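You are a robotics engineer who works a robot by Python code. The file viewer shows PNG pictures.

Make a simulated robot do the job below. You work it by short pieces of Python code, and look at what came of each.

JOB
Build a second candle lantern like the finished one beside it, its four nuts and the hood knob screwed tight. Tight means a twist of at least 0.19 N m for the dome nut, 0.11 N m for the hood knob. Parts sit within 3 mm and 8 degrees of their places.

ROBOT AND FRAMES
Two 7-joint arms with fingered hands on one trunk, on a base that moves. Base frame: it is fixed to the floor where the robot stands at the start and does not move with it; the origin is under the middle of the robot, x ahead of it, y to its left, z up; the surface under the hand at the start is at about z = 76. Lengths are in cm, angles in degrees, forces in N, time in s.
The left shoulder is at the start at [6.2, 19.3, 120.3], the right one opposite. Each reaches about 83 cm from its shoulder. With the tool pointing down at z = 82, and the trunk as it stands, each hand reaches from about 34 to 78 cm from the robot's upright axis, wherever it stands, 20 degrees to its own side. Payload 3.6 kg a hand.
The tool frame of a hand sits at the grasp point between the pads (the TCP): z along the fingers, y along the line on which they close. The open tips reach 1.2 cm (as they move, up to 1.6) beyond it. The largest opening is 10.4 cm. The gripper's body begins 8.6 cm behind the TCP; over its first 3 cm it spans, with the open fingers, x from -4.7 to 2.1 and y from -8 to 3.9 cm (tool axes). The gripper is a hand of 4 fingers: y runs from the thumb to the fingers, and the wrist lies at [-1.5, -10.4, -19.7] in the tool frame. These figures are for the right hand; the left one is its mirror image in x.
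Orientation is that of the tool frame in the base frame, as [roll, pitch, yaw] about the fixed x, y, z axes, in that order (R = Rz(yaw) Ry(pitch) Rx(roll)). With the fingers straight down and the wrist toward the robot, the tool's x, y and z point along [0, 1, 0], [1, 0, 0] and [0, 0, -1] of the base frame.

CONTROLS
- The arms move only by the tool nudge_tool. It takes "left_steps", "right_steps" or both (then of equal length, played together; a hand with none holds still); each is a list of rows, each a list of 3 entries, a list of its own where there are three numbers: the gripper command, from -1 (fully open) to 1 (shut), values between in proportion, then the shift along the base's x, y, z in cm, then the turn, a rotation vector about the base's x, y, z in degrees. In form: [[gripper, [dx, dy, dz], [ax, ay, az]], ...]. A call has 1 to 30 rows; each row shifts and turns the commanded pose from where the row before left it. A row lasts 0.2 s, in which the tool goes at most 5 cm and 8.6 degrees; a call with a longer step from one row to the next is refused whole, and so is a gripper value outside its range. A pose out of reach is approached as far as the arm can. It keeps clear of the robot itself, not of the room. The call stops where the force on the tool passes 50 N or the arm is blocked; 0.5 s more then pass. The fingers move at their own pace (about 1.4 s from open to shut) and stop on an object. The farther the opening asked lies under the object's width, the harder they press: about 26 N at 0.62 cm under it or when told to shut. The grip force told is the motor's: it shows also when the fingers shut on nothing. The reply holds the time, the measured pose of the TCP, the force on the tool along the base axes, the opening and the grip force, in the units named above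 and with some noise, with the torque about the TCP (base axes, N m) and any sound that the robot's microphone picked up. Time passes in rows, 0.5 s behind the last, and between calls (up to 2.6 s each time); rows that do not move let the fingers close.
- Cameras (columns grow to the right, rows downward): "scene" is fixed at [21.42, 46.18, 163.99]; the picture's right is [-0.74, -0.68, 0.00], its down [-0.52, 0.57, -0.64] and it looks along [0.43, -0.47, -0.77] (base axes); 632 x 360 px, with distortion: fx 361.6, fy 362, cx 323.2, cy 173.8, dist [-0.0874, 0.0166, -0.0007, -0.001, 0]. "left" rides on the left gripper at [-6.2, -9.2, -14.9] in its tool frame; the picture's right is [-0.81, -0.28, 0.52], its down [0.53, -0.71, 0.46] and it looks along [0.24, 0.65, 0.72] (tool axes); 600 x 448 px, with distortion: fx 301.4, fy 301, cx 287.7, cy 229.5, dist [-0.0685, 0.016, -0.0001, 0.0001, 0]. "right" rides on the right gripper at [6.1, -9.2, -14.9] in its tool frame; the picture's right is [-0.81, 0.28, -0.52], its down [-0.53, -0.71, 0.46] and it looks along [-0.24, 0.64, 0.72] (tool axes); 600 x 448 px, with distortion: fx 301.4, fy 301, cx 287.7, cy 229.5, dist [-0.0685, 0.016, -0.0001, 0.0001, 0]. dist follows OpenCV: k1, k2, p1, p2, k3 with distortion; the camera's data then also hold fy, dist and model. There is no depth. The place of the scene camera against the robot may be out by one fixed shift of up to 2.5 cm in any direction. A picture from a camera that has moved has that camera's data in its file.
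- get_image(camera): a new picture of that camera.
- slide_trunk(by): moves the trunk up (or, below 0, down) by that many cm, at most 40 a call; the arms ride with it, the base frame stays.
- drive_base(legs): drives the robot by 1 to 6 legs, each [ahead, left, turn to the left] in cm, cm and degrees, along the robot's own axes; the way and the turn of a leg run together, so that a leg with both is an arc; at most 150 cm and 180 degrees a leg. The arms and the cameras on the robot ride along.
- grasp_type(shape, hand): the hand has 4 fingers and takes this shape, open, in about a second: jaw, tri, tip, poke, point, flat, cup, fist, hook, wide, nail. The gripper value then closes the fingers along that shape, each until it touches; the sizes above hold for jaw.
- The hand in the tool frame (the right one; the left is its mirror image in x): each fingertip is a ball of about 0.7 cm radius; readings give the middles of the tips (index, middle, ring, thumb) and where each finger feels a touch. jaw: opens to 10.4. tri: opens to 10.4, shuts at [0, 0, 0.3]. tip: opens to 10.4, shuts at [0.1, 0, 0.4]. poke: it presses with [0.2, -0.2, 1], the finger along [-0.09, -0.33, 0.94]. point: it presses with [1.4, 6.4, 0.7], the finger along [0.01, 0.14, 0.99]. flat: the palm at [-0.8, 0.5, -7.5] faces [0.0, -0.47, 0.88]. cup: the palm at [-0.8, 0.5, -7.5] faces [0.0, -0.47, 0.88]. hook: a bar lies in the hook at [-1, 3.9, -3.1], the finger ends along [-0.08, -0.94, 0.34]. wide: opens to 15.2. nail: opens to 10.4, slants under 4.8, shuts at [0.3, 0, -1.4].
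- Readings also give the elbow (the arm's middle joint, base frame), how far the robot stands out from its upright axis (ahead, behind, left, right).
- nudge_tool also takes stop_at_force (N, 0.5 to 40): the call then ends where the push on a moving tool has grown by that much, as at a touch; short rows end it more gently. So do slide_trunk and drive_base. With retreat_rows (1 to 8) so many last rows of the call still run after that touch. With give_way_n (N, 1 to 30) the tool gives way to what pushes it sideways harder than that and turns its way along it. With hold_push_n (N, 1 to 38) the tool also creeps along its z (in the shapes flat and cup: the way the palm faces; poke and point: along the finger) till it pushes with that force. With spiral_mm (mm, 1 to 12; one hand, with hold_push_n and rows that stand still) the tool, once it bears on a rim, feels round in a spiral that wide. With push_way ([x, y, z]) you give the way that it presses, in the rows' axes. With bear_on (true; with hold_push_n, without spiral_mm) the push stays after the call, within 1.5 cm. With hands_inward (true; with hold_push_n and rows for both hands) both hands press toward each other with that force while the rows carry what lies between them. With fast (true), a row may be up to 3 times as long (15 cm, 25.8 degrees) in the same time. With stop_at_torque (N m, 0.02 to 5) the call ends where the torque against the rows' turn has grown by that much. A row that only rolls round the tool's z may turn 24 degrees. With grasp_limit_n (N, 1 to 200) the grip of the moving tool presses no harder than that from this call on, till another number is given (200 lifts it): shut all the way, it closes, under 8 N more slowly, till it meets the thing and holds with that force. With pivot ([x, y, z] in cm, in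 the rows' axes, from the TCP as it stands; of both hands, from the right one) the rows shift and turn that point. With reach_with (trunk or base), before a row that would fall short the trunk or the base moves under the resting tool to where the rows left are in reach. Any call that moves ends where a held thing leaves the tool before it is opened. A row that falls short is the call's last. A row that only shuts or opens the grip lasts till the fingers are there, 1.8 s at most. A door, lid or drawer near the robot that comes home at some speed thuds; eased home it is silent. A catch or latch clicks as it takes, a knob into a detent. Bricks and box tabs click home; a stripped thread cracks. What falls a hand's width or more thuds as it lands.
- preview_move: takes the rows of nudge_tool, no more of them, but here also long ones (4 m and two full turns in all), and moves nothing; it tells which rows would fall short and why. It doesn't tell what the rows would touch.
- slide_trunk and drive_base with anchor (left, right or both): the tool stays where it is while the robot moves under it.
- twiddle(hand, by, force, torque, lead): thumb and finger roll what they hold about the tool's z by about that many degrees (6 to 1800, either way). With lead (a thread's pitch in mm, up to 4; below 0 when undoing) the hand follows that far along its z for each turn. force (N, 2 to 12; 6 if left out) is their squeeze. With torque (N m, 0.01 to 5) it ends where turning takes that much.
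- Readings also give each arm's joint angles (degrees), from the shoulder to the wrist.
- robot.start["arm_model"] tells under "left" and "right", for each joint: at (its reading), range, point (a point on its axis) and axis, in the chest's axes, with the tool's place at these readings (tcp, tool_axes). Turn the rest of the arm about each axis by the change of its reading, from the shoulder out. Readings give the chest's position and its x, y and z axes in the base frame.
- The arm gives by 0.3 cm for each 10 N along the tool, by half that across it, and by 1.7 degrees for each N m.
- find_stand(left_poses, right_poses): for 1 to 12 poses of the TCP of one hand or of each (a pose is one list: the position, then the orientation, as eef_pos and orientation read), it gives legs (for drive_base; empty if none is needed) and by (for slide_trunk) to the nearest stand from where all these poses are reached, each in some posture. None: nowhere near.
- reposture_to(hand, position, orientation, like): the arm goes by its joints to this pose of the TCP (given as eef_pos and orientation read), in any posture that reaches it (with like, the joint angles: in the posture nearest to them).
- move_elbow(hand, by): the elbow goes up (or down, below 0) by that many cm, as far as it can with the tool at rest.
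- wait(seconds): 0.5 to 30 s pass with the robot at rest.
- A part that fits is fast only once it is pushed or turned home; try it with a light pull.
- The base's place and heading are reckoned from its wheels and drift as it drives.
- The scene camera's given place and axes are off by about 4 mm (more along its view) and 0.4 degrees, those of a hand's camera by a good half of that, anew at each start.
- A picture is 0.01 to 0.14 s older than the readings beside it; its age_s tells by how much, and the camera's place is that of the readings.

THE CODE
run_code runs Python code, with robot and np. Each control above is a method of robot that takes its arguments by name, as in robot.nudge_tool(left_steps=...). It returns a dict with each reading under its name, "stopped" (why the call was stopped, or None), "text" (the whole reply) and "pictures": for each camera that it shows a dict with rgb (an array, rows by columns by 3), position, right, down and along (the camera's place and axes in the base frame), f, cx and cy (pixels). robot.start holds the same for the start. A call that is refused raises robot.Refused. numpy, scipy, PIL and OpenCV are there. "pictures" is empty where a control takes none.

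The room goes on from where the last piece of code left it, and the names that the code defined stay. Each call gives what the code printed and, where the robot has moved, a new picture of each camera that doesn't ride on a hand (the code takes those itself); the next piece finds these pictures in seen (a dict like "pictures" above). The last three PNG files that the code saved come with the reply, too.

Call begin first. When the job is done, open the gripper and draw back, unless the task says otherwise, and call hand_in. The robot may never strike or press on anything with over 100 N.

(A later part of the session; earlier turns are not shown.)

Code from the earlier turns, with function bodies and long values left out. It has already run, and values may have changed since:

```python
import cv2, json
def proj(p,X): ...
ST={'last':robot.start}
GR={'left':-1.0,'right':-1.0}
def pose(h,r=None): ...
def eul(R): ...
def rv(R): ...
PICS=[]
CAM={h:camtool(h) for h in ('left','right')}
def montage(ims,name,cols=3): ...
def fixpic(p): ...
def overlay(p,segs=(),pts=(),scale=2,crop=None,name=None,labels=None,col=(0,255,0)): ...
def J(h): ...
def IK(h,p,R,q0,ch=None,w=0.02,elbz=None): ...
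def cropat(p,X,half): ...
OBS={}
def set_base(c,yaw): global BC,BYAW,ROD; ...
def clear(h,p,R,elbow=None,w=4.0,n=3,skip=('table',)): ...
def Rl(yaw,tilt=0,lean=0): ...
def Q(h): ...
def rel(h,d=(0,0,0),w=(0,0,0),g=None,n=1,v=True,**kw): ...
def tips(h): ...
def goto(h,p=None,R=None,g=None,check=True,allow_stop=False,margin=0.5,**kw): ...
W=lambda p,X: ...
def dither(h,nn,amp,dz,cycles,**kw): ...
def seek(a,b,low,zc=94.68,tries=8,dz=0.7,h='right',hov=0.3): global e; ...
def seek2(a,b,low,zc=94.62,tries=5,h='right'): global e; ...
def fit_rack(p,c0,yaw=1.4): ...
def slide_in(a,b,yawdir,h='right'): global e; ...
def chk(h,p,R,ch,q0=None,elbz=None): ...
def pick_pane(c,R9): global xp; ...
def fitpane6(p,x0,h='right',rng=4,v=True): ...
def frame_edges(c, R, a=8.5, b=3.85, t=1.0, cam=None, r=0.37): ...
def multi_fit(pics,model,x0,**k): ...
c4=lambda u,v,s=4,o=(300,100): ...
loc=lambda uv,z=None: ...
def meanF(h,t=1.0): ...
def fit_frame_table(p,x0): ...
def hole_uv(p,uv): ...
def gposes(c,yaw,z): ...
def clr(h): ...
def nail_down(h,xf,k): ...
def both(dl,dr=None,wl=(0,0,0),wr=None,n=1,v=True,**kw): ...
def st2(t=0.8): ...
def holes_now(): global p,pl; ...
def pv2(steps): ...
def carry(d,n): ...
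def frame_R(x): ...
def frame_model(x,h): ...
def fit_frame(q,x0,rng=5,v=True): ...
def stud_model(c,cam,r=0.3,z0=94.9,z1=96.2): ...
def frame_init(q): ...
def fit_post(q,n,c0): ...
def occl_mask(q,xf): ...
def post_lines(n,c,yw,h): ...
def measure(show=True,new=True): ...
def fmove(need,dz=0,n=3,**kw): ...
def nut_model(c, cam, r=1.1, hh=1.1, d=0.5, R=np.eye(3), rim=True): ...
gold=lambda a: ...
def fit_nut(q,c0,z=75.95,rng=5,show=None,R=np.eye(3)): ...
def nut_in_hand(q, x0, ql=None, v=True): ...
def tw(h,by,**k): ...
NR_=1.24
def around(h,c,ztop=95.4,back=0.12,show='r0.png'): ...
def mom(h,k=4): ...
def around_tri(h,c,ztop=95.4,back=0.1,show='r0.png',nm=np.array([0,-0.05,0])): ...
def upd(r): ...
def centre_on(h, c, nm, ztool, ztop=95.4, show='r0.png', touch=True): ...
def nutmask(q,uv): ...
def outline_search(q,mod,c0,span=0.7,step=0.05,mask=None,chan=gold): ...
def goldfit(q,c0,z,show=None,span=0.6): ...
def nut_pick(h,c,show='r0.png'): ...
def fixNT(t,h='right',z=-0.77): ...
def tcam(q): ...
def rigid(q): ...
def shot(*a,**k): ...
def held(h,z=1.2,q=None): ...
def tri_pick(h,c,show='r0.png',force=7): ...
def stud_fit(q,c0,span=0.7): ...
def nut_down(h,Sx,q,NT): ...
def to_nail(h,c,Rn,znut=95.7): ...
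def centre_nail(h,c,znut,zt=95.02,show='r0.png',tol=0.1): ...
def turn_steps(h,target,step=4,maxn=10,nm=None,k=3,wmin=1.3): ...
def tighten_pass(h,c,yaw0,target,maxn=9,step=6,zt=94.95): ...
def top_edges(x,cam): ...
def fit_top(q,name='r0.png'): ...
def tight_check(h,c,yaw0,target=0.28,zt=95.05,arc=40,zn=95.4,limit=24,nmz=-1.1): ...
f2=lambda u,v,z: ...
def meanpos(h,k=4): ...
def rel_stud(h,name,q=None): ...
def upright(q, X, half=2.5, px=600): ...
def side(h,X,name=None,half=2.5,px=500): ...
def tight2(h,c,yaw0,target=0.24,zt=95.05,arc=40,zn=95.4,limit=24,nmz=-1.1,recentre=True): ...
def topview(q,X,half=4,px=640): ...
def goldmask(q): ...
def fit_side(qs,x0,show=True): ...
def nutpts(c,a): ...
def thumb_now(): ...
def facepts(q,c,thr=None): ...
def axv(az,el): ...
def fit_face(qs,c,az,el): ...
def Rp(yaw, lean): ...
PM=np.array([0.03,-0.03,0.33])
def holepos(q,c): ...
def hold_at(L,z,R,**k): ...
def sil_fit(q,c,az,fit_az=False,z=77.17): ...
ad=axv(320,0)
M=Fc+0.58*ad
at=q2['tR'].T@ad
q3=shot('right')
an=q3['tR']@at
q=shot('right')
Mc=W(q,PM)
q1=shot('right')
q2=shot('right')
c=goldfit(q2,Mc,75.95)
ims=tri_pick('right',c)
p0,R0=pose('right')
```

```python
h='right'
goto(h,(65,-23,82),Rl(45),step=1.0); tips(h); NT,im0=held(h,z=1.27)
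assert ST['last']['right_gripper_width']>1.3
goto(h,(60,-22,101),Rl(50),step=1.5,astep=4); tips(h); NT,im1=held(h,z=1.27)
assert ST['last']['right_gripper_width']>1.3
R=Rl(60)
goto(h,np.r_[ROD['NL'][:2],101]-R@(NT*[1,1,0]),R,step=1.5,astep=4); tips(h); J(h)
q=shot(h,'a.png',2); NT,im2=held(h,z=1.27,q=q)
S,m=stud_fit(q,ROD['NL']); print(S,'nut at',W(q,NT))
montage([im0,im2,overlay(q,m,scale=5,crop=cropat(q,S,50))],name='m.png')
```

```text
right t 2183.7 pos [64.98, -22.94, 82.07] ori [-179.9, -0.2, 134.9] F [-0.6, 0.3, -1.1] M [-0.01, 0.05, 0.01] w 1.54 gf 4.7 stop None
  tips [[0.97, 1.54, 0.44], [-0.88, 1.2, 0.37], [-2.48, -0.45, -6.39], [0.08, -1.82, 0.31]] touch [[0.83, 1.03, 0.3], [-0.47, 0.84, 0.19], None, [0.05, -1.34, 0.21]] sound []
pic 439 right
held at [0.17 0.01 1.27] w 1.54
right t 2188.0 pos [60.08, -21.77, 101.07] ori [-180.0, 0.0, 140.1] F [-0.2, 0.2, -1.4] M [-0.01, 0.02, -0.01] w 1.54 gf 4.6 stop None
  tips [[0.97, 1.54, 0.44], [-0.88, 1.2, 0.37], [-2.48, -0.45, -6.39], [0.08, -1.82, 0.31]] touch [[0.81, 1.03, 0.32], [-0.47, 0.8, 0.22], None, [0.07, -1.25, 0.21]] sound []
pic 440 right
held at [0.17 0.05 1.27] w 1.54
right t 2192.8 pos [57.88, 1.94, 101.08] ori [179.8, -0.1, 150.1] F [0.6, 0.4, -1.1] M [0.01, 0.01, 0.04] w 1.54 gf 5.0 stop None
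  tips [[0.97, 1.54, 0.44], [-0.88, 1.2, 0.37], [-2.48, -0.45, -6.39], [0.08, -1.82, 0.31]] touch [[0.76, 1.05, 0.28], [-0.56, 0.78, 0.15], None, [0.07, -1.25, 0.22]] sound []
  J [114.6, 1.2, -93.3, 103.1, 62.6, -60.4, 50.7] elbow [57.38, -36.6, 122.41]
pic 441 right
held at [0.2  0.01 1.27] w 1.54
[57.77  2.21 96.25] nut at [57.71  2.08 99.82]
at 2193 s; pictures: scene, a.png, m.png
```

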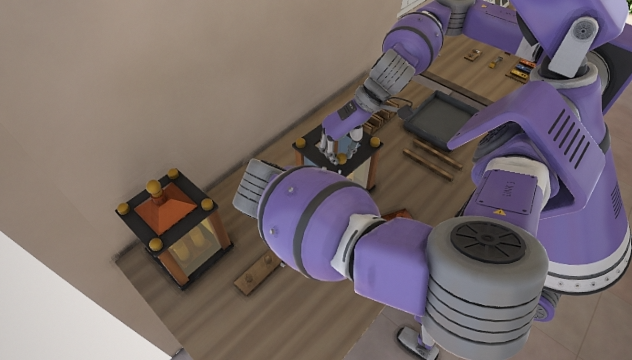

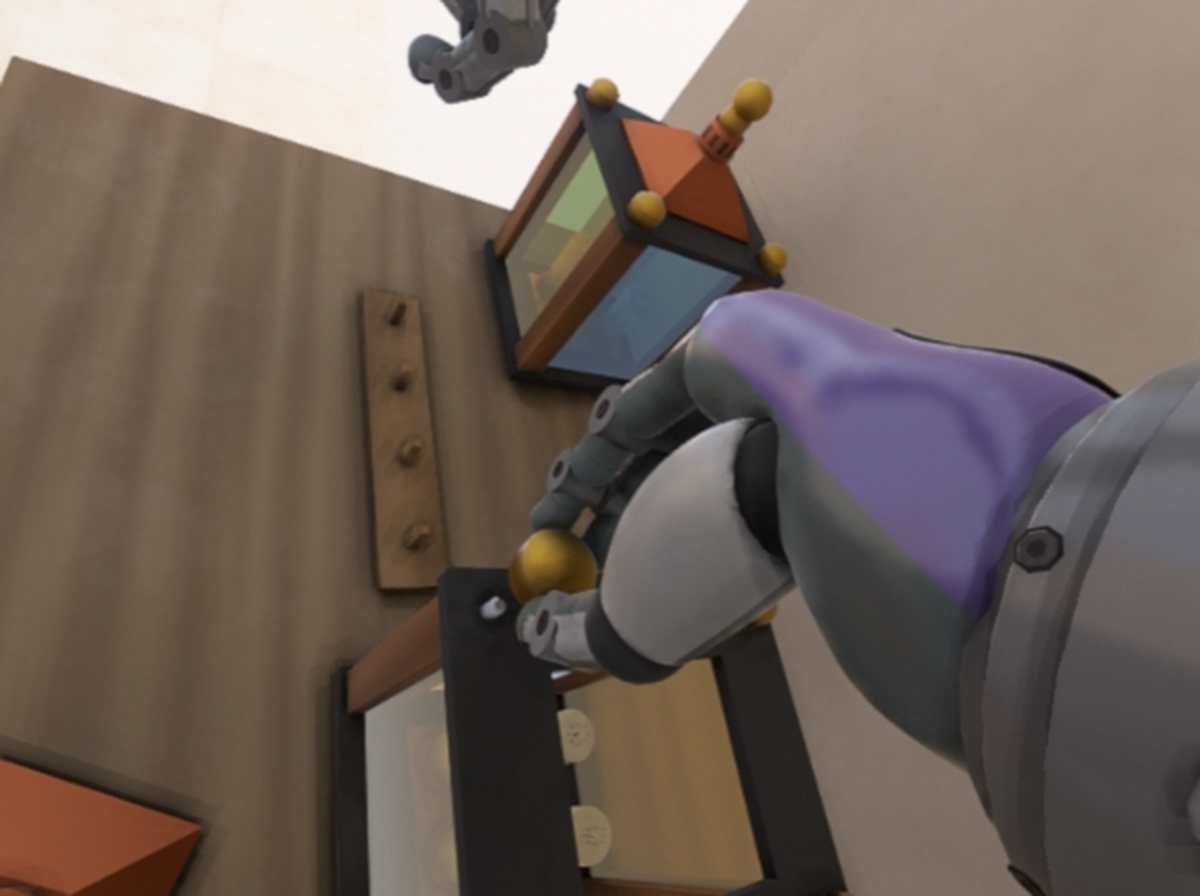

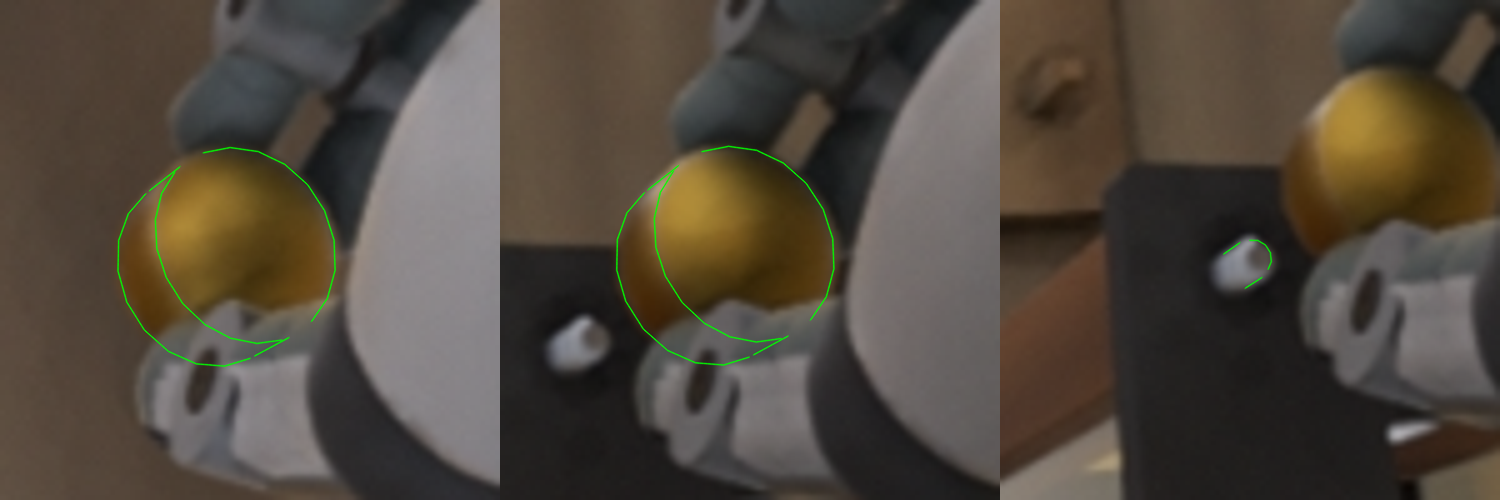

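```python
SNL=S+[-0.02,0.04,0]; NTc=NT+[0.02,-0.07,0]
d=SNL-W(q,NTc); d[2]=96.9-W(q,NTc)[2]
rel(h,d,n=5,stop_at_force=3.5)
goto('left',(60,14.5,100.5),Rl(-65,45),step=2,stop_at_force=6,margin=1.0)
I=side('left',SNL,'m.png',px=600); ql=PICS[-1] if isinstance(PICS,list) else None
q=shot(h); print('over',W(q,NTc),SNL)
```

```text
right t 2194.9 pos [57.76, 2.22, 97.95] ori [179.9, -0.1, 150.1] F [-0.4, 0.6, -1.1] M [0.05, -0.02, 0.03] w 1.54 gf 5.2 stop None
Traceback (most recent call last):
  File "code285", line 4, in <module>
    goto('left',(60,14.5,100.5),Rl(-65,45),step=2,stop_at_force=6,margin=1.0)
    ~~~~^^^^^^^^^^^^^^^^^^^^^^^^^^^^^^^^^^^^^^^^^^^^^^^^^^^^^^^^^^^^^^^^^^^^^
  File "code71", line 8, in goto
    if 'every row is in reach' not in t: raise Abort(t[:400])
                                         ^^^^^^^^^^^^^^^^^^^^
Abort: left hand would fall short: row 1 (row 1: joint 3, 5 at its end (1 is at the shoulder); short by 1.2 cm and 5.0 degrees; another posture of the arm reaches the last pose; with reach_with the robot looks for a place from which the rows are in reach)
at 2195 s; pictures: scene
```

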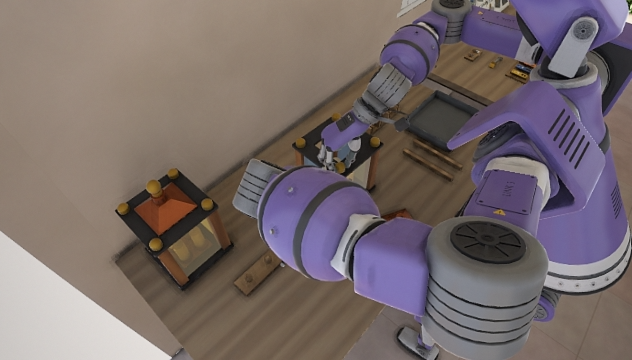

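```python
p0,R0=pose('left'); ok=[]
for p,yaw,tilt in [((60,13.5,100.5),-55,35),((60,13.5,100),-50,40),((61,13,100),-60,30),((60,13,99),-55,25),((62,12,101),-62,25)]:
    R=Rl(yaw,tilt); p=np.array(p,float)
    t=robot.preview_move(left_steps=[[0.36,(p-p0).tolist(),rv(R@R0.T).tolist()]])['text'].split('\n')[0]
    c_,A=CAM['left']; cp=p+R@c_; v=A@(R.T@(SNL-cp)); print(p,yaw,tilt,t[:60],np.round(cp),np.round(v[:2]/v[2]*301+[288,229]),clear('left',p,R,n=1))
    if 'every row' in t: ok.append((p,R))
p,R=ok[0]; goto('left',p,R,step=2,stop_at_force=6,margin=1.0)
I=side('left',SNL,'m.png',px=600); ql=shot('left','a.png',2); print(upright(ql,SNL)[1:])
q=shot(h); print('over',W(q,NTc),SNL)
```

```text
[ 60.   13.5 100.5] -55 35 every row is in reach [ 46.  23. 107.] [409. 226.] [('index-lantern', 10.9)]
[ 60.   13.5 100. ] -50 40 every row is in reach [ 45.  22. 105.] [422. 227.] [('index-lantern', 10.8)]
[ 61.  13. 100.] -60 30 every row is in reach [ 48.  23. 108.] [400. 215.] [('index-lantern', 9.8)]
[60. 13. 99.] -55 25 every row is in reach [ 47.  21. 108.] [388. 200.] [('index-lantern', 8.9)]
[ 62.  12. 101.] -62 25 every row is in reach [ 50.  22. 110.] [407. 221.] [('index-lantern', 9.7)]
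left t 2200.3 pos [60.0, 13.45, 100.39] ori [145.2, -0.2, 34.9] F [0.2, 0.0, 0.6] M [0.0, 0.02, 0.01] w 3.36 gf 0.1 stop None
pic 442 left
pic 443 left
(array([-0.87, -0.5 ,  0.  ]), array([ 0.21, -0.36,  0.91]))
pic 444 right
over [57.56  2.25 96.73] [57.75  2.25 96.25]
at 2202 s; pictures: scene, m.png, a.png
```

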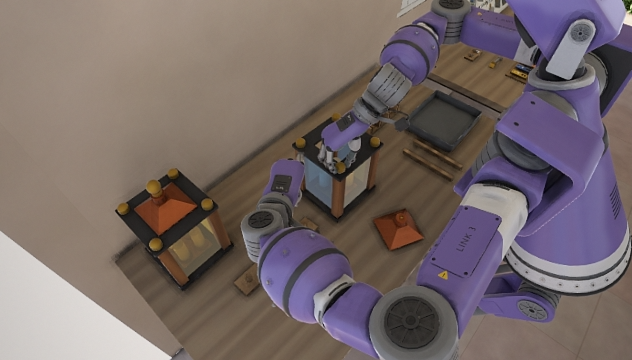

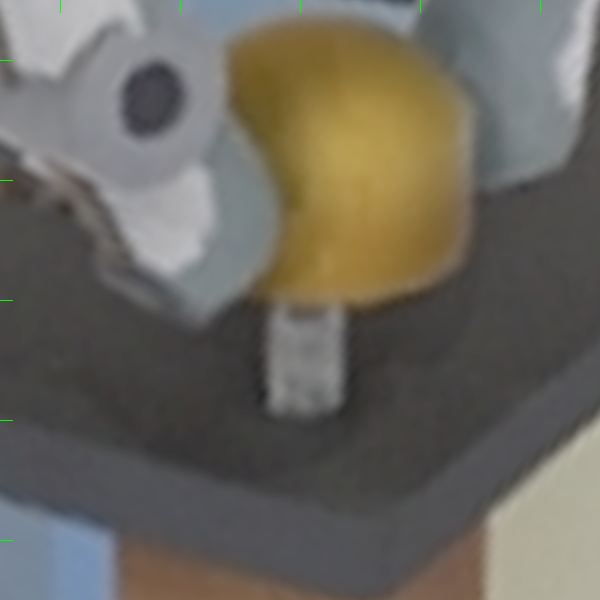

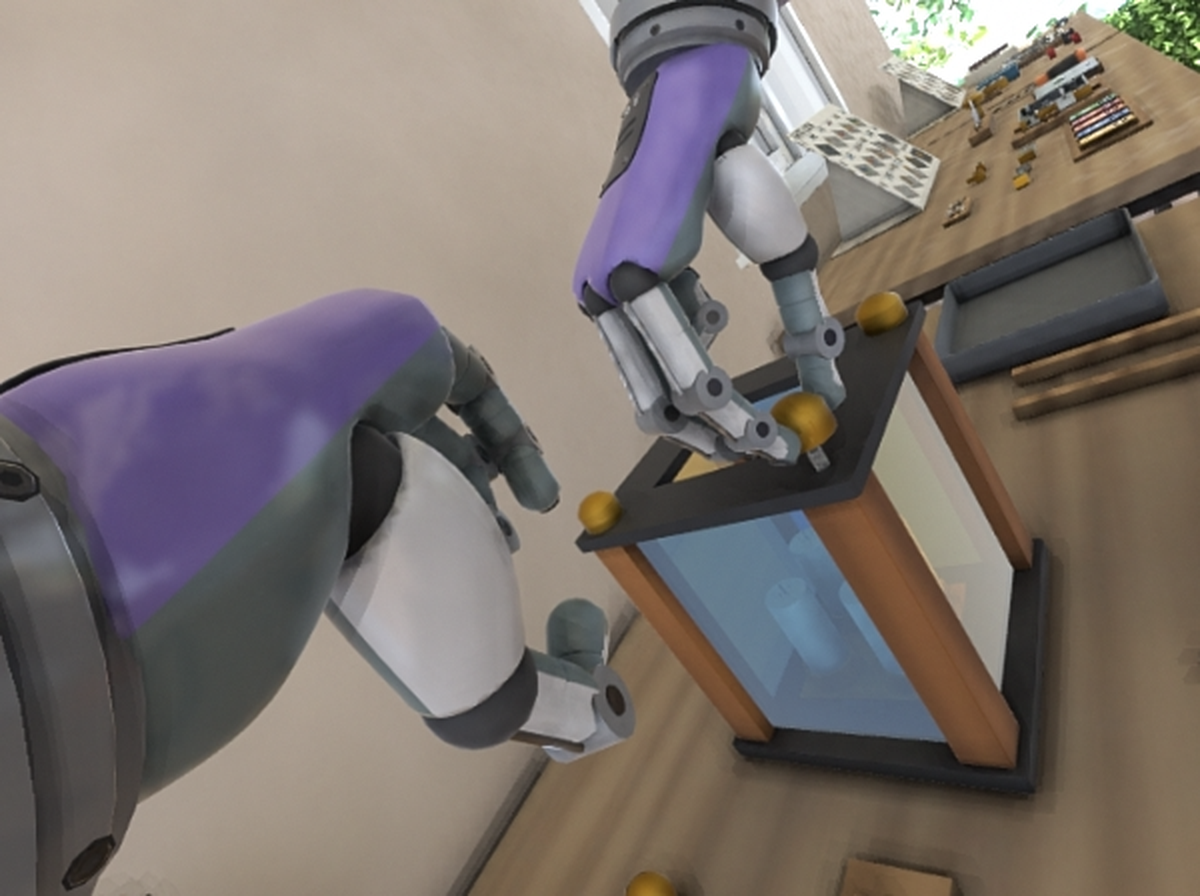

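```python
rel(h,(0.18,0,-0.2),n=2,v=False)
I0=side('left',SNL); q=shot(h); print('over',W(q,NTc))
rel(h,(0,0,-1.1),n=10,stop_at_force=3); tips(h)
I1=side('left',SNL); q=shot(h); print('stop',W(q,NTc))
montage([np.array(I0),np.array(I1)],name='m.png')
```

```text
pic 445 left
pic 446 right
over [57.89  2.39 96.65]
right t 2206.0 pos [58.19, 2.1, 96.97] ori [179.7, -0.1, 150.1] F [-0.9, -0.9, 2.3] M [0.05, 0.0, 0.01] w 1.55 gf 5.7 stop None
  tips [[0.91, 1.38, 0.42], [-0.83, 1.25, 0.28], [-2.48, -0.45, -6.39], [0.04, -1.88, 0.31]] touch [[0.77, 0.9, 0.46], [-0.44, 0.71, 0.26], None, [0.16, -1.39, 0.18]] sound []
pic 447 left
pic 448 right
stop [57.88  2.17 95.64]
at 2207 s; pictures: scene, m.png
```

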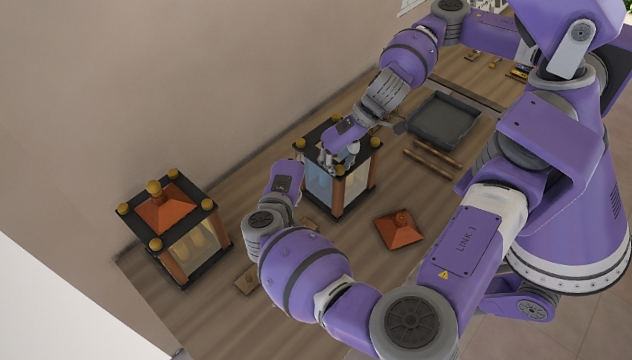

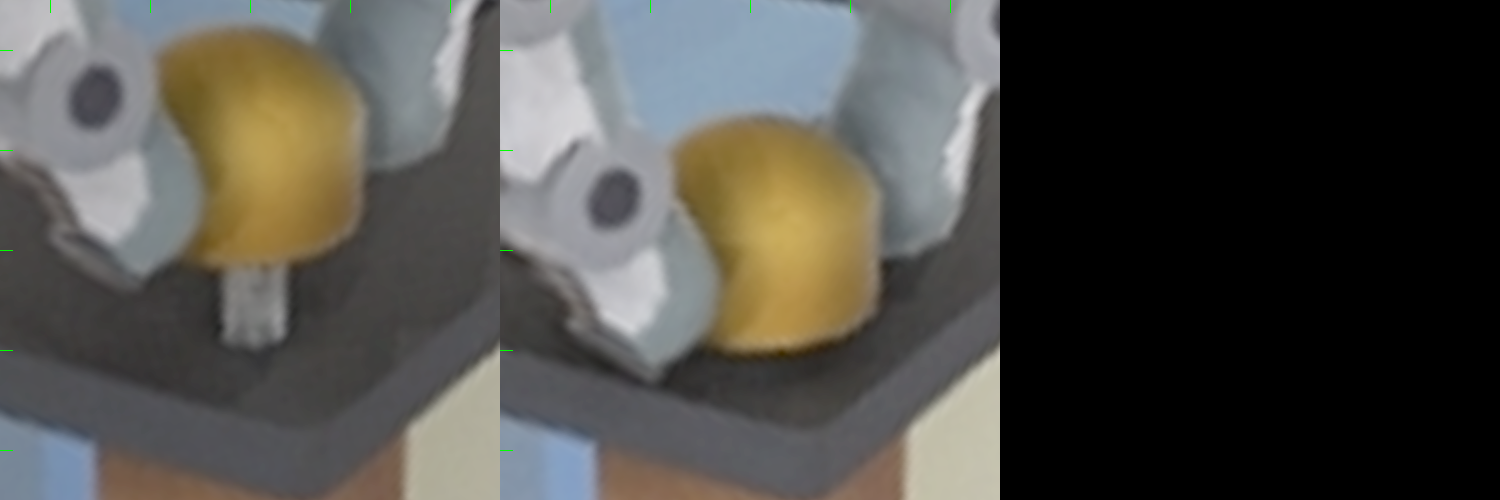

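```python
goto('left',(60,17.5,101),None,step=2,margin=1.0)
to_nail(h,SNL,Rl(90)); J(h)
c=centre_nail(h,SNL,95.7)
I0=side('left',SNL,'m.png')
```

```text
left t 2208.6 pos [59.97, 17.39, 101.01] ori [145.2, -0.2, 34.9] F [0.1, -0.7, 0.6] M [0.01, 0.02, 0.02] w 3.36 gf 0.0 stop None
  J [109.4, 1.8, -93.5, 92.4, 84.3, -49.6, 1.9] elbow [57.31, -36.91, 119.34]
pic 449 right
nut in tool [ 0.31 -0.05  1.93] z 97.63
pic 450 right
nut in tool [ 0.19 -0.01  0.08] z 95.78
pic 451 right
nut in tool [ 0.25 -0.05 -0.7 ] z 95.0
right t 2220.0 pos [57.96, 2.38, 95.06] ori [-180.0, 0.2, 179.8] F [-0.5, 0.3, 0.5] M [0.06, 0.02, -0.01] w 3.37 gf 0.0 stop None
pic 452 left
at 2221 s; pictures: scene, r0.png, m.png
```

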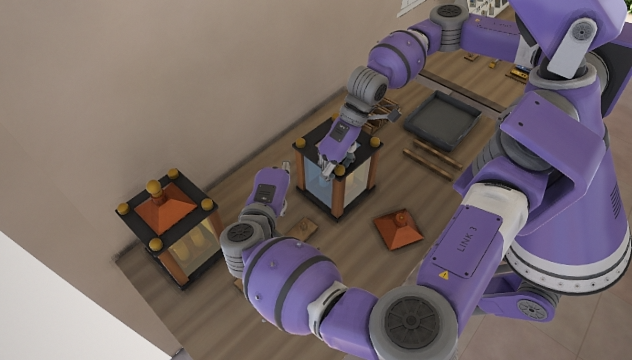

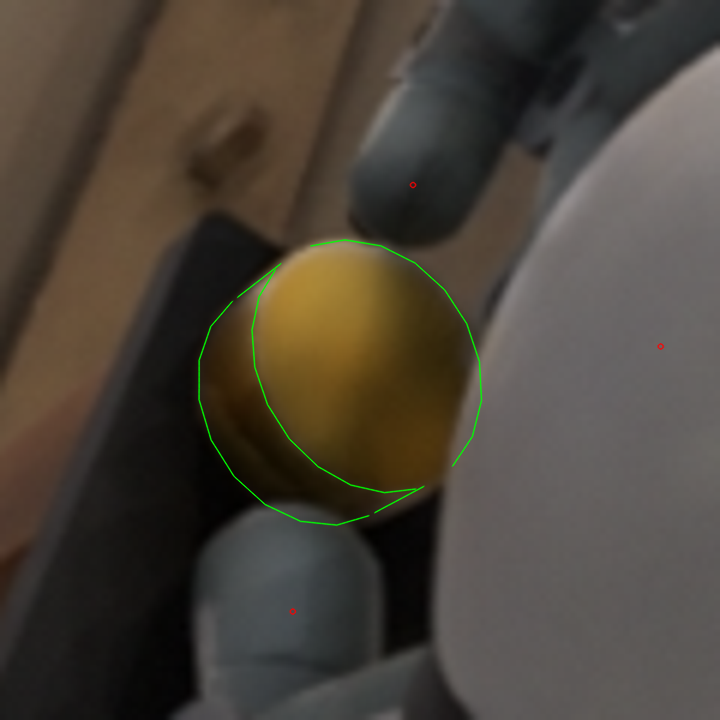

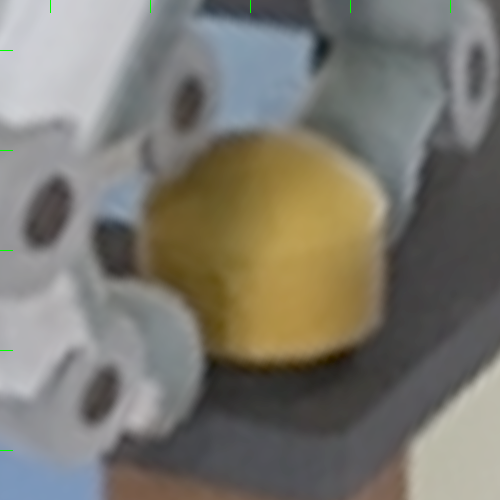

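```python
r=tw(h,900,force=6,torque=0.07,lead=0.3)
I1=side('left',SNL)
if not r['stopped']: r=tw(h,600,force=6,torque=0.07,lead=0.01)
I2=side('left',SNL)
montage([np.array(I0),np.array(I1),np.array(I2)],name='m.png')
```

```text
['time_s: 2278.5', 'stops so far: 1, the hardest at 62 N', 'fingers rolled: 899.0', 'strokes: 28']
right t 2278.5 pos [58.03, 2.4, 94.75] ori [-180.0, 0.2, 179.8] F [0.9, 0.1, -0.2] M [-0.01, 0.0, 0.0] w 2.63 gf 0.1 stop None
  tips [[0.94, 1.91, -1.32], [-0.91, -0.3, -5.01], [-2.5, -0.57, -5.9], [-0.38, -2.16, -1.45]] touch None sound []
pic 453 left
['time_s: 2294.1', 'stops so far: 1, the hardest at 62 N', 'fingers rolled: 203.0', 'strokes: 6', 'stopped: the twist at the wrist rose to the torque asked for']
right t 2294.1 pos [58.04, 2.4, 94.75] ori [-180.0, 0.3, 179.8] F [0.5, -0.5, -0.1] M [-0.01, -0.02, 0.01] w 2.54 gf 0.0 stop the twist at the wrist rose to the torque asked for
  tips [[0.29, 2.02, -1.42], [-0.85, -0.36, -5.1], [-2.51, -0.58, -5.92], [0.34, -2.17, -1.48]] touch None sound []
pic 454 left
at 2295 s; pictures: scene, m.png
```

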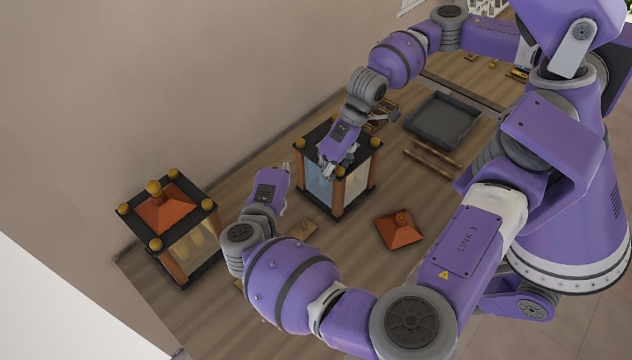

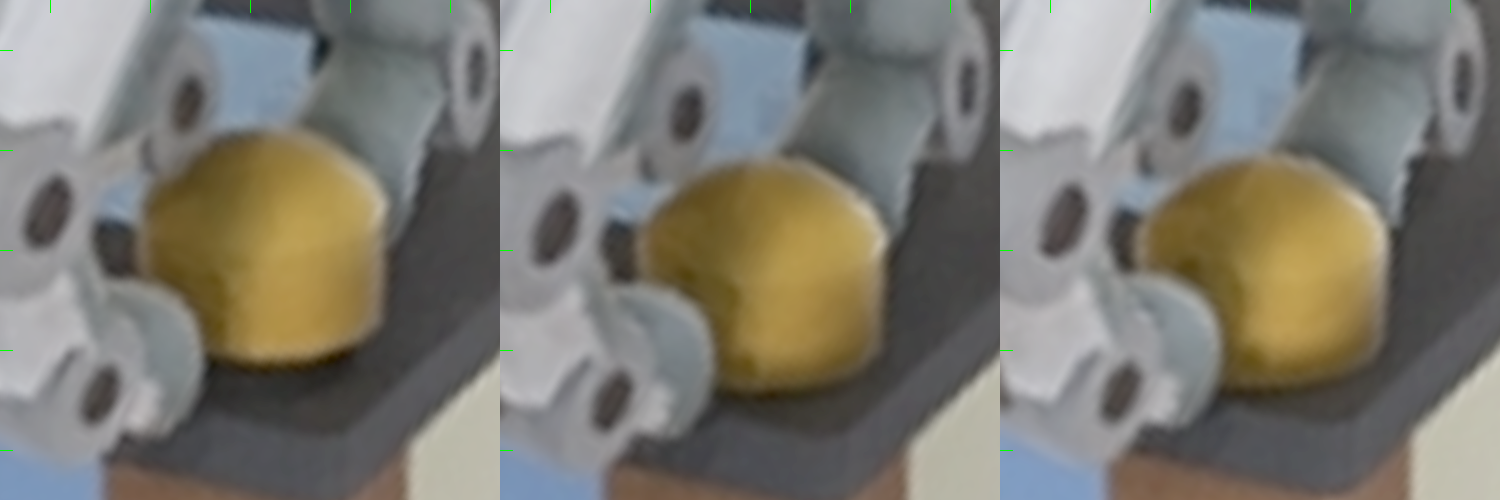

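```python
rel(h,(0,0,0.15),n=1,v=False)
r=tw(h,160,force=12,torque=0.16,lead=0.01)
c,b=tight2(h,c,90,arc=45,target=0.235,zt=95.1); print(c,b); J(h)
```

```text
['time_s: 2314.0', 'stops so far: 1, the hardest at 62 N', 'fingers rolled: 159.0', 'strokes: 8']
right t 2314.0 pos [58.12, 2.41, 94.95] ori [-180.0, 0.2, 179.8] F [0.4, -0.2, 0.2] M [0.01, -0.02, 0.02] w 2.51 gf 0.0 stop None
  tips [[0.92, 1.85, -1.27], [-0.9, -0.27, -4.96], [-2.52, -0.63, -5.85], [-0.28, -2.07, -1.47]] touch [None, None, None, [-0.01, -1.4, -1.53]] sound []
pic 455 right
nut in tool [ 0.31 -0.18  0.3 ] z 95.7
pic 456 right
nut in tool [ 0.24 -0.09 -0.43] z 94.97
pic 457 right
nut in tool [ 0.32 -0.04 -0.29] z 95.11
right t 2319.3 pos [58.08, 2.27, 95.07] ori [-179.8, -0.1, -180.0] F [0.0, 0.2, -0.2] M [0.02, -0.03, -0.01] w 3.27 gf 0.0 stop None
free Mz 0.010 grip F [ 0.85 -1.02  1.08] Mz -0.048 z 95.1
turned 10 F [4.21 0.43 0.6 ] Mz 0.049 (first 0.10) w 1.63 z 95.22 
turned 19 F [ 1.76 -1.44  4.19] Mz 0.139 (first 0.18) w 1.65 z 95.24 
turned 29 F [ 2.25 -1.3   1.35] Mz 0.134 (first 0.11) w 1.65 z 95.37 
turned 39 F [ 0.54 -4.45  1.07] Mz 0.259 (first 0.28) w 1.65 z 95.3 
[57.7  2.2 95.4] 0.25891937703391377
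  J [107.9, -0.7, -97.0, 102.3, 50.8, -64.2, 62.6] elbow [57.22, -35.56, 118.22]
at 2337 s; pictures: scene, r0.png
```

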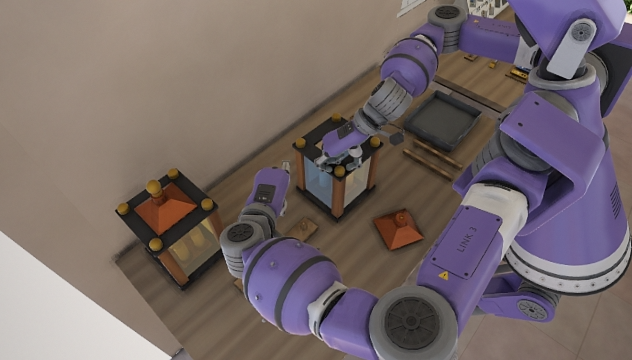

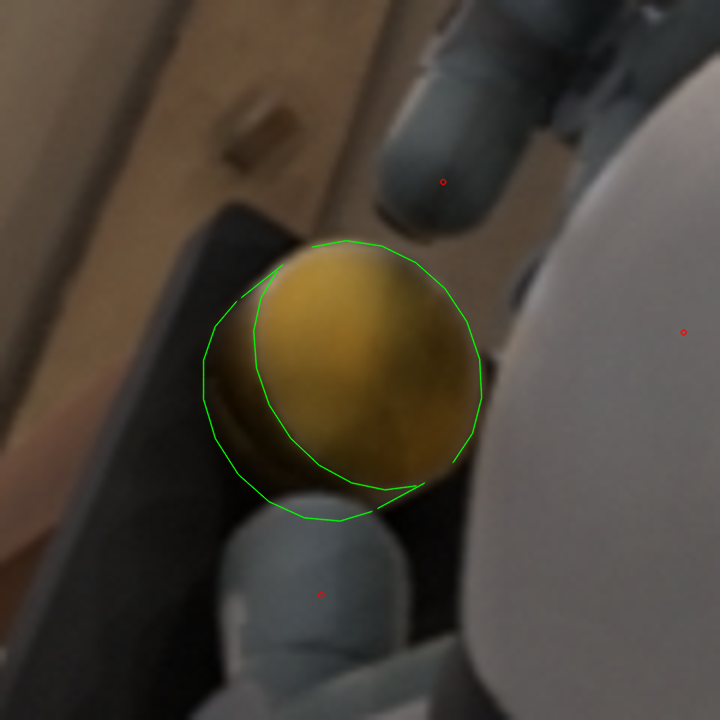

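```python
c,b=tight2(h,c,90,arc=45,target=0.235,zt=95.1); print(c,b)
rel(h,(0,0,4.5),n=3,v=False)
OBS['nutNL']=(np.array([56.4,0.9,95]),np.array([59,3.5,97.2]))
q=shot(h,'a.png',2); x=fit_top(q,name=None); print(x); set_base(x[:2],x[2])
```

```text
pic 458 right
nut in tool [ 0.28 -0.07  0.27] z 95.68
pic 459 right
nut in tool [ 0.31 -0.12 -0.37] z 95.03
right t 2341.6 pos [58.0, 2.27, 95.04] ori [179.8, 0.2, 179.7] F [0.1, -0.3, 0.3] M [0.03, -0.06, 0.0] w 3.34 gf 0.1 stop None
free Mz 0.000 grip F [ 1.   -1.43  2.52] Mz 0.050 z 95.17
turned 9 F [ 1.13 -1.35  3.05] Mz 0.166 (first 0.20) w 1.75 z 95.14 
turned 20 F [ 7.2  -2.52  1.55] Mz 0.072 (first 0.13) w 1.62 z 95.24 
[57.64  2.19 95.4 ] 0.16558886428363886
pic 460 right
fit [64.464 -4.913 -0.739] n [72] med res 0.13
[64.46 -4.91 -0.74]
at 2355 s; pictures: scene, r0.png, a.png
```

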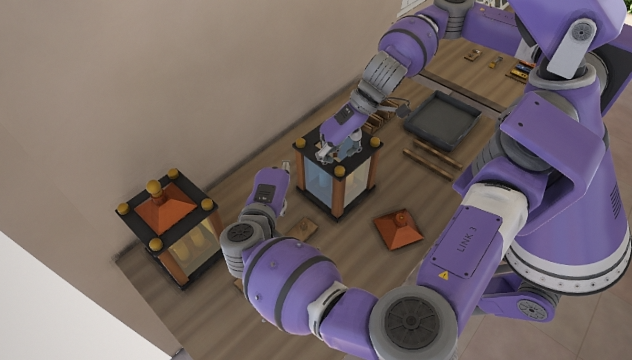

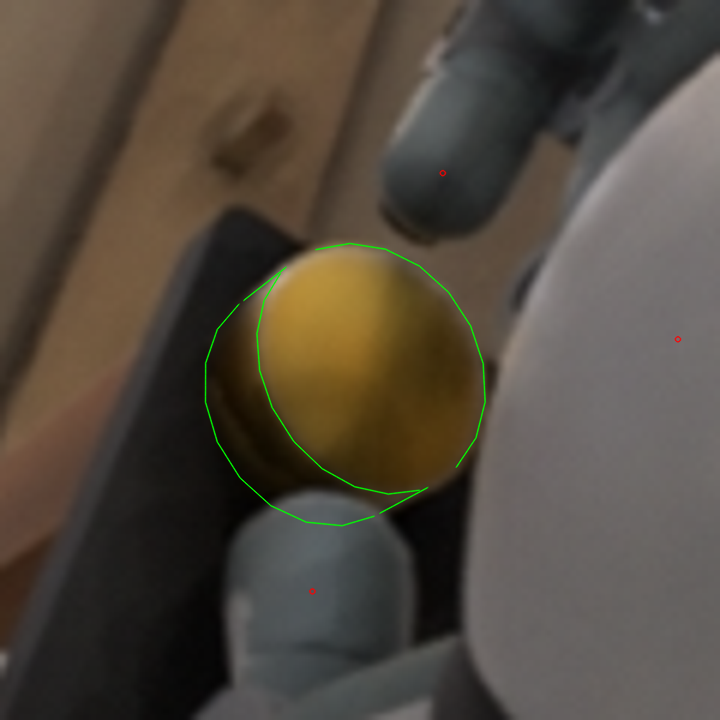

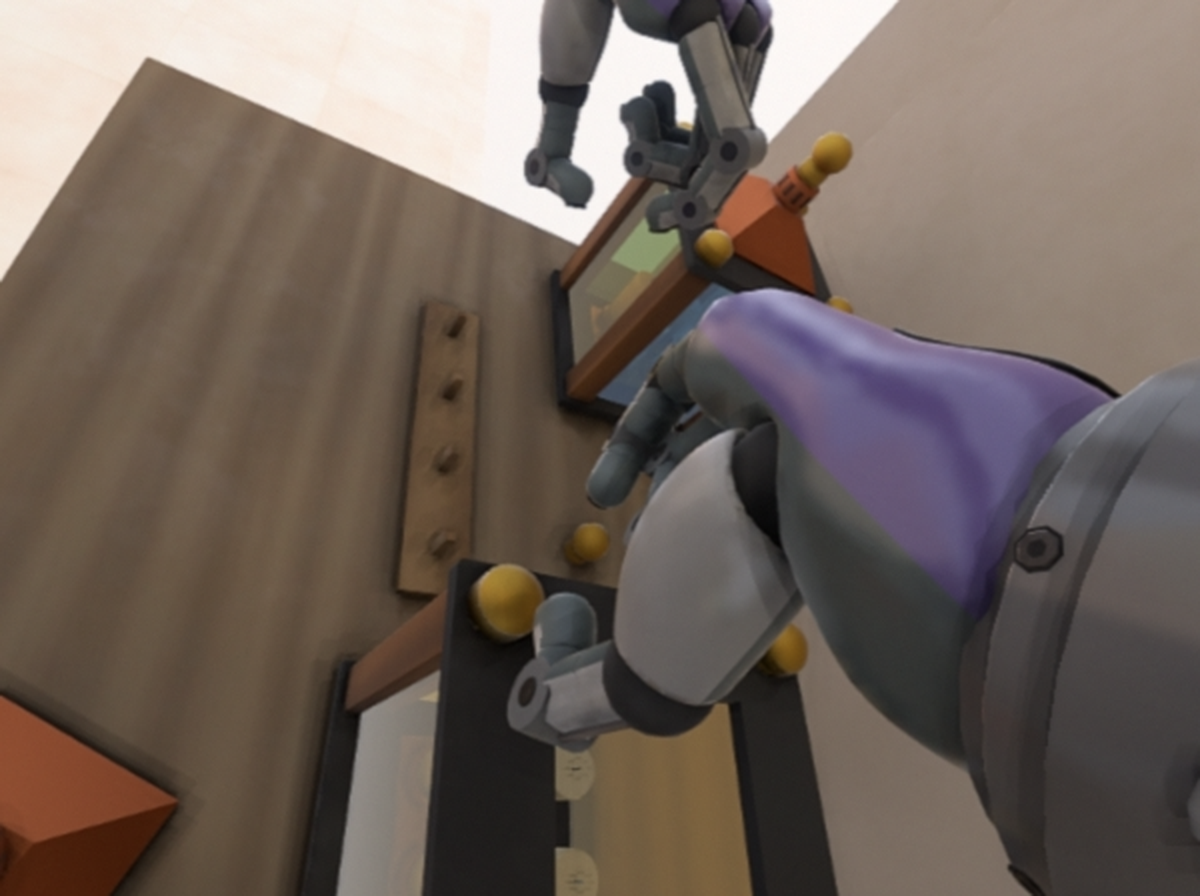

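```python
def tight3(h,c,yaw0,target=0.235,zt=95.1,arc=50,zn=95.4,limit=26,nmz=-1.1,st=5):
    m=1 if h=='right' else -1; Rn=Rl(yaw0)
    rel(h,g=0.36,n=1,v=False)
    p0=pose(h)[0]
    if p0[2]<zt+0.4: rel(h,(0,0,zt+0.5-p0[2]),n=1,v=False)
    p0=pose(h)[0]; goto(h,np.r_[c[:2],p0[2]]-Rn@[0.25*m,-0.06,0],Rn,margin=None,v=False,astep=6,stop_at_force=5)
    c=centre_nail(h,c,zn,zt=zt,tol=0.08)
    F0,M0=mom(h,4)
    rel(h,g=1,n=1,grasp_limit_n=limit,v=False); rel(h,n=2,v=False)
    nm=np.array([0.27*m,-0.06,nmz]); done=0; best=0
    def rd(k=3):
        F,M=mom(h,k); piv=np.r_[c[:2],96.1]-pose(h)[0]; return F,(M-np.cross(piv/100,F))[2]
    F,Mz=rd(2); print('free Mz %.3f'%M0[2],'grip F',F,'Mz %.3f'%Mz,'z',pose(h)[0][2])
    while done<arc:
        piv=pose(h)[1]@nm; y0=eul(pose(h)[1])[2]
        d=np.clip(F*0.025,-0.12,0.12)*(np.abs(F)>1.2)
        turn=st if np.linalg.norm(F[:2])<4.5 else 0.5
        r=rel(h,d,(0,0,-turn),n=3,v=False,pivot=piv.tolist(),stop_at_torque=float(max(0.08,target+0.04-Mz)))
        F,Mz=rd()
        y1=eul(pose(h)[1])[2]; done+=max(2,(y0-y1+180)%360-180)
        print('turned %.0f'%done,'F',F,'Mz %.3f'%Mz,'w',ST['last'][h+'_gripper_width'],'z',pose(h)[0][2],'STOP' if r['stopped'] else '')
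        best=max(best,Mz)
        if Mz>target:
            F,Mz=rd(6); print('  confirm F',F,'Mz %.3f'%Mz); break
        if np.linalg.norm(F)>10 or ST['last'][h+'_gripper_width']<1.35: break
    rel(h,g=0.36,n=1,v=False)
    return c,best
c,b=tight3(h,c,92); print(c,b)
```

```text
pic 461 right
nut in tool [ 0.03 -0.07  4.3 ] z 99.7
pic 462 right
nut in tool [0.17 0.18 0.42] z 95.82
pic 463 right
nut in tool [ 0.26 -0.19 -0.47] z 94.93
pic 464 right
nut in tool [ 0.42 -0.13 -0.37] z 95.03
pic 465 right
nut in tool [ 0.19 -0.04 -0.13] z 95.27
pic 466 right
nut in tool [ 0.19 -0.05 -0.32] z 95.08
right t 2365.9 pos [57.9, 2.2, 95.04] ori [-179.7, -0.4, -178.0] F [0.6, 0.2, -0.4] M [0.03, 0.01, 0.0] w 3.41 gf 0.0 stop None
free Mz 0.013 grip F [ 0.34 -0.42  2.33] Mz 0.064 z 95.16
turned 5 F [-0.9  -2.79  1.29] Mz 0.181 w 1.74 z 95.2 
turned 10 F [-1.07 -3.04  2.78] Mz 0.192 w 1.73 z 95.23 
turned 15 F [3.09 2.6  0.17] Mz 0.151 w 1.67 z 95.15 
turned 20 F [ 3.93 -3.12  1.19] Mz 0.080 w 1.66 z 95.25 
turned 22 F [ 4.35 -1.13  1.07] Mz 0.111 w 1.6 z 95.26 
turned 27 F [ 4.9  -2.13  0.99] Mz 0.130 w 1.56 z 95.46 
turned 29 F [ 1.76 -3.09  2.36] Mz 0.098 w 1.53 z 95.35 
turned 34 F [2.98 0.35 0.18] Mz 0.180 w 1.48 z 95.31 
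turned 39 F [ 2.27 -3.15  0.72] Mz 0.102 w 1.45 z 95.33 
turned 44 F [ 3.38 -9.28  0.94] Mz -0.024 w 1.23 z 95.21 
[57.64  2.2  95.4 ] 0.19163449302452362
at 2397 s; pictures: scene, r0.png
```

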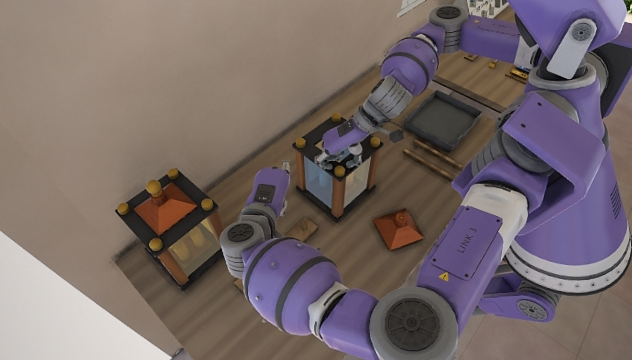

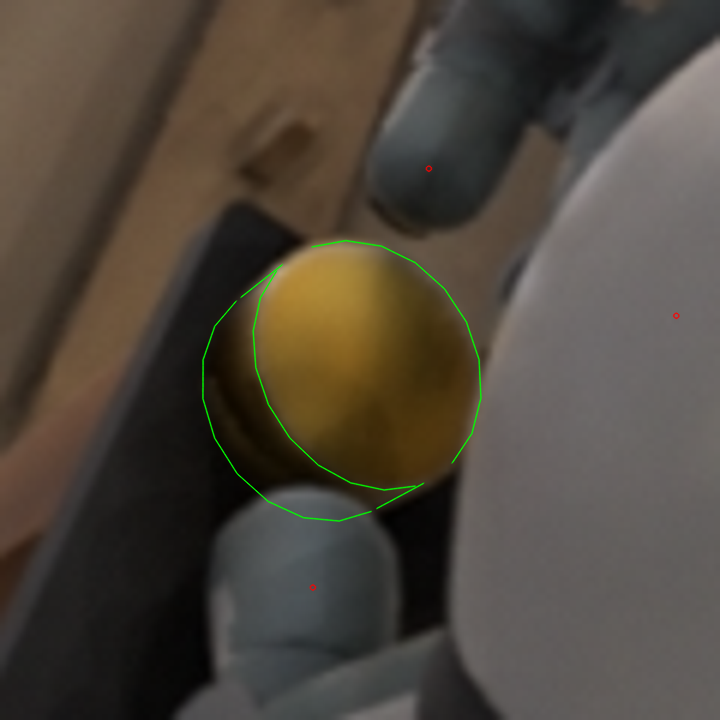

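```python
print(type(PICS), len(PICS))
def nut_top(q,c,half=1.6,px=400,zz=1.15):
    g=np.linspace(-half,half,px); A,B=np.meshgrid(g,g)
    P=np.array(c,float)+[0,0,zz]+np.c_[-B.ravel(),-A.ravel(),0*A.ravel()]
    uv=proj(q,P).astype(np.float32)
    im=cv2.remap(np.ascontiguousarray(q['rgb']),uv[:,0].reshape(px,px),uv[:,1].reshape(px,px),cv2.INTER_CUBIC)
    return np.clip((im/255.)**0.6*280,0,255).astype(np.uint8)
rel(h,(0,0,0.6),n=1,v=False)
goto(h,np.r_[c[:2],95.8]-Rl(90)@[0.25,-0.06,0],Rl(90),margin=None,v=False,astep=6,stop_at_force=5)
qn=shot(h)
ims=[]
for k in (455,458,462,len(PICS)-1):
    z_=PICS[k]; z_=z_ if 'tR' in z_ else rigid(fixpic(z_)); cc=goldfit(z_,c,95.4); ims.append(nut_top(z_,cc))
montage(ims,name='m.png')
```

```text
<class 'list'> 467
pic 467 right
at 2401 s; pictures: scene, m.png
```

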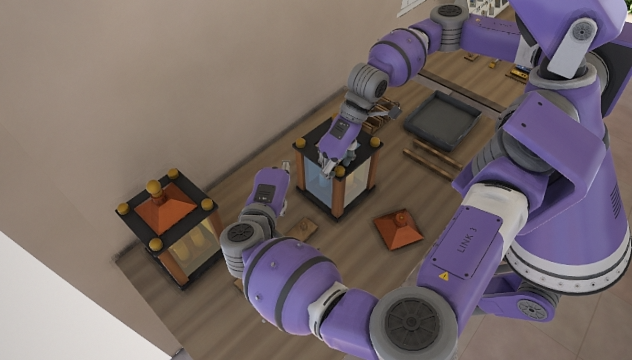

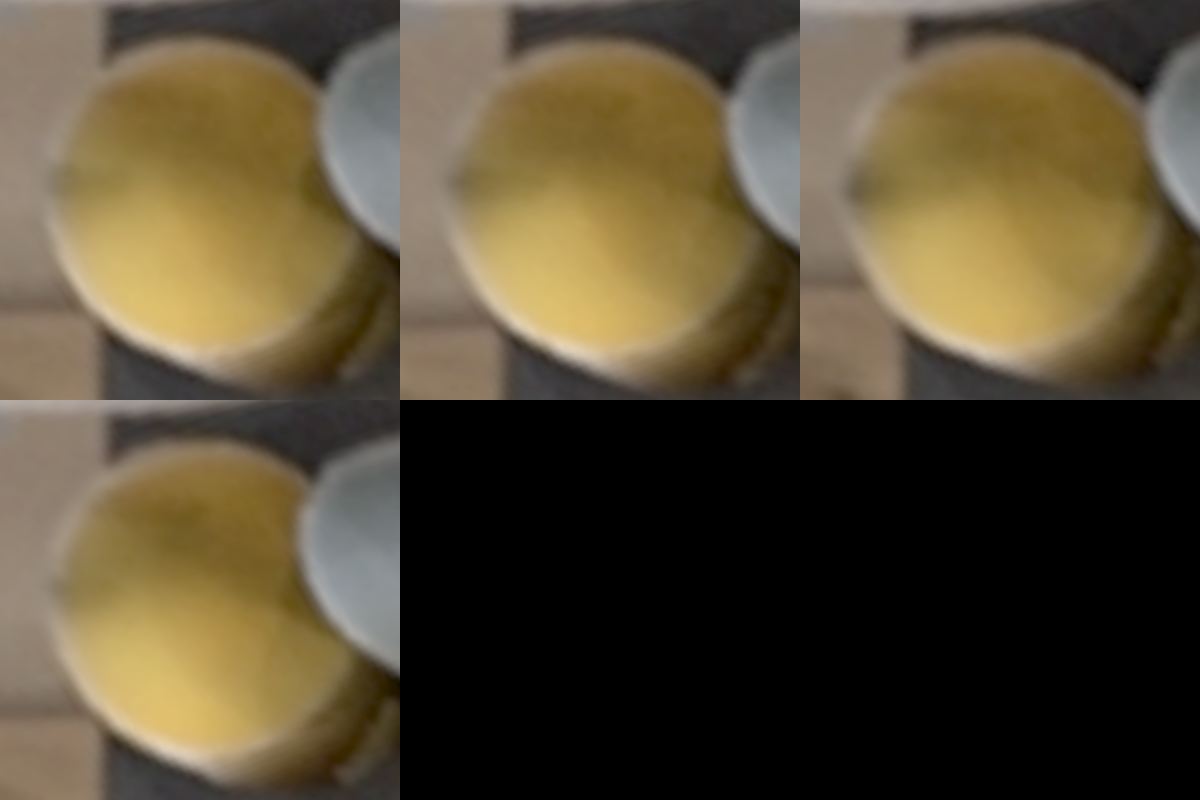

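```python
Rn=Rl(105)
goto(h,np.r_[c[:2],95.8]-Rn@[0.25,-0.06,0],Rn,margin=None,v=False,astep=6,stop_at_force=5); J(h)
c=centre_nail(h,c,95.4,zt=94.98,tol=0.08)
r=tw(h,200,force=12,torque=0.25,lead=0.01); J(h)
_,im=held(h,z=pose(h)[0][2]-95.4); I2=side('left',SNL); montage([im,np.array(I2)],name='m.png')
```

```text
J [104.3, -0.2, -90.6, 84.4, 95.3, -54.2, -24.6] elbow [56.92, -35.85, 116.85]
pic 468 right
nut in tool [0.22 0.   0.44] z 95.84
pic 469 right
nut in tool [ 0.27 -0.01 -0.33] z 95.07
right t 2404.2 pos [58.0, 2.44, 95.05] ori [-179.9, 0.1, -165.0] F [-0.3, 0.5, 0.0] M [-0.01, -0.01, -0.03] w 3.34 gf 0.1 stop None
['time_s: 2430.7', 'stops so far: 1, the hardest at 62 N', 'fingers rolled: 198.0', 'strokes: 12']
right t 2430.7 pos [57.94, 2.43, 95.29] ori [-179.9, 0.2, -165.0] F [-0.6, 0.9, 0.1] M [-0.03, 0.04, 0.01] w 2.62 gf 0.0 stop None
  tips [[0.91, 2.06, -1.35], [-0.77, -0.42, -5.0], [-2.5, -0.68, -5.75], [-0.34, -1.96, -1.5]] touch None sound []
  J [104.7, -0.3, -91.6, 84.0, 95.9, -53.2, -25.0] elbow [56.71, -35.93, 116.89]
pic 470 right
held at [ 0.34 -0.02 -0.11] w 2.9
pic 471 left
at 2432 s; pictures: scene, r0.png, m.png
```

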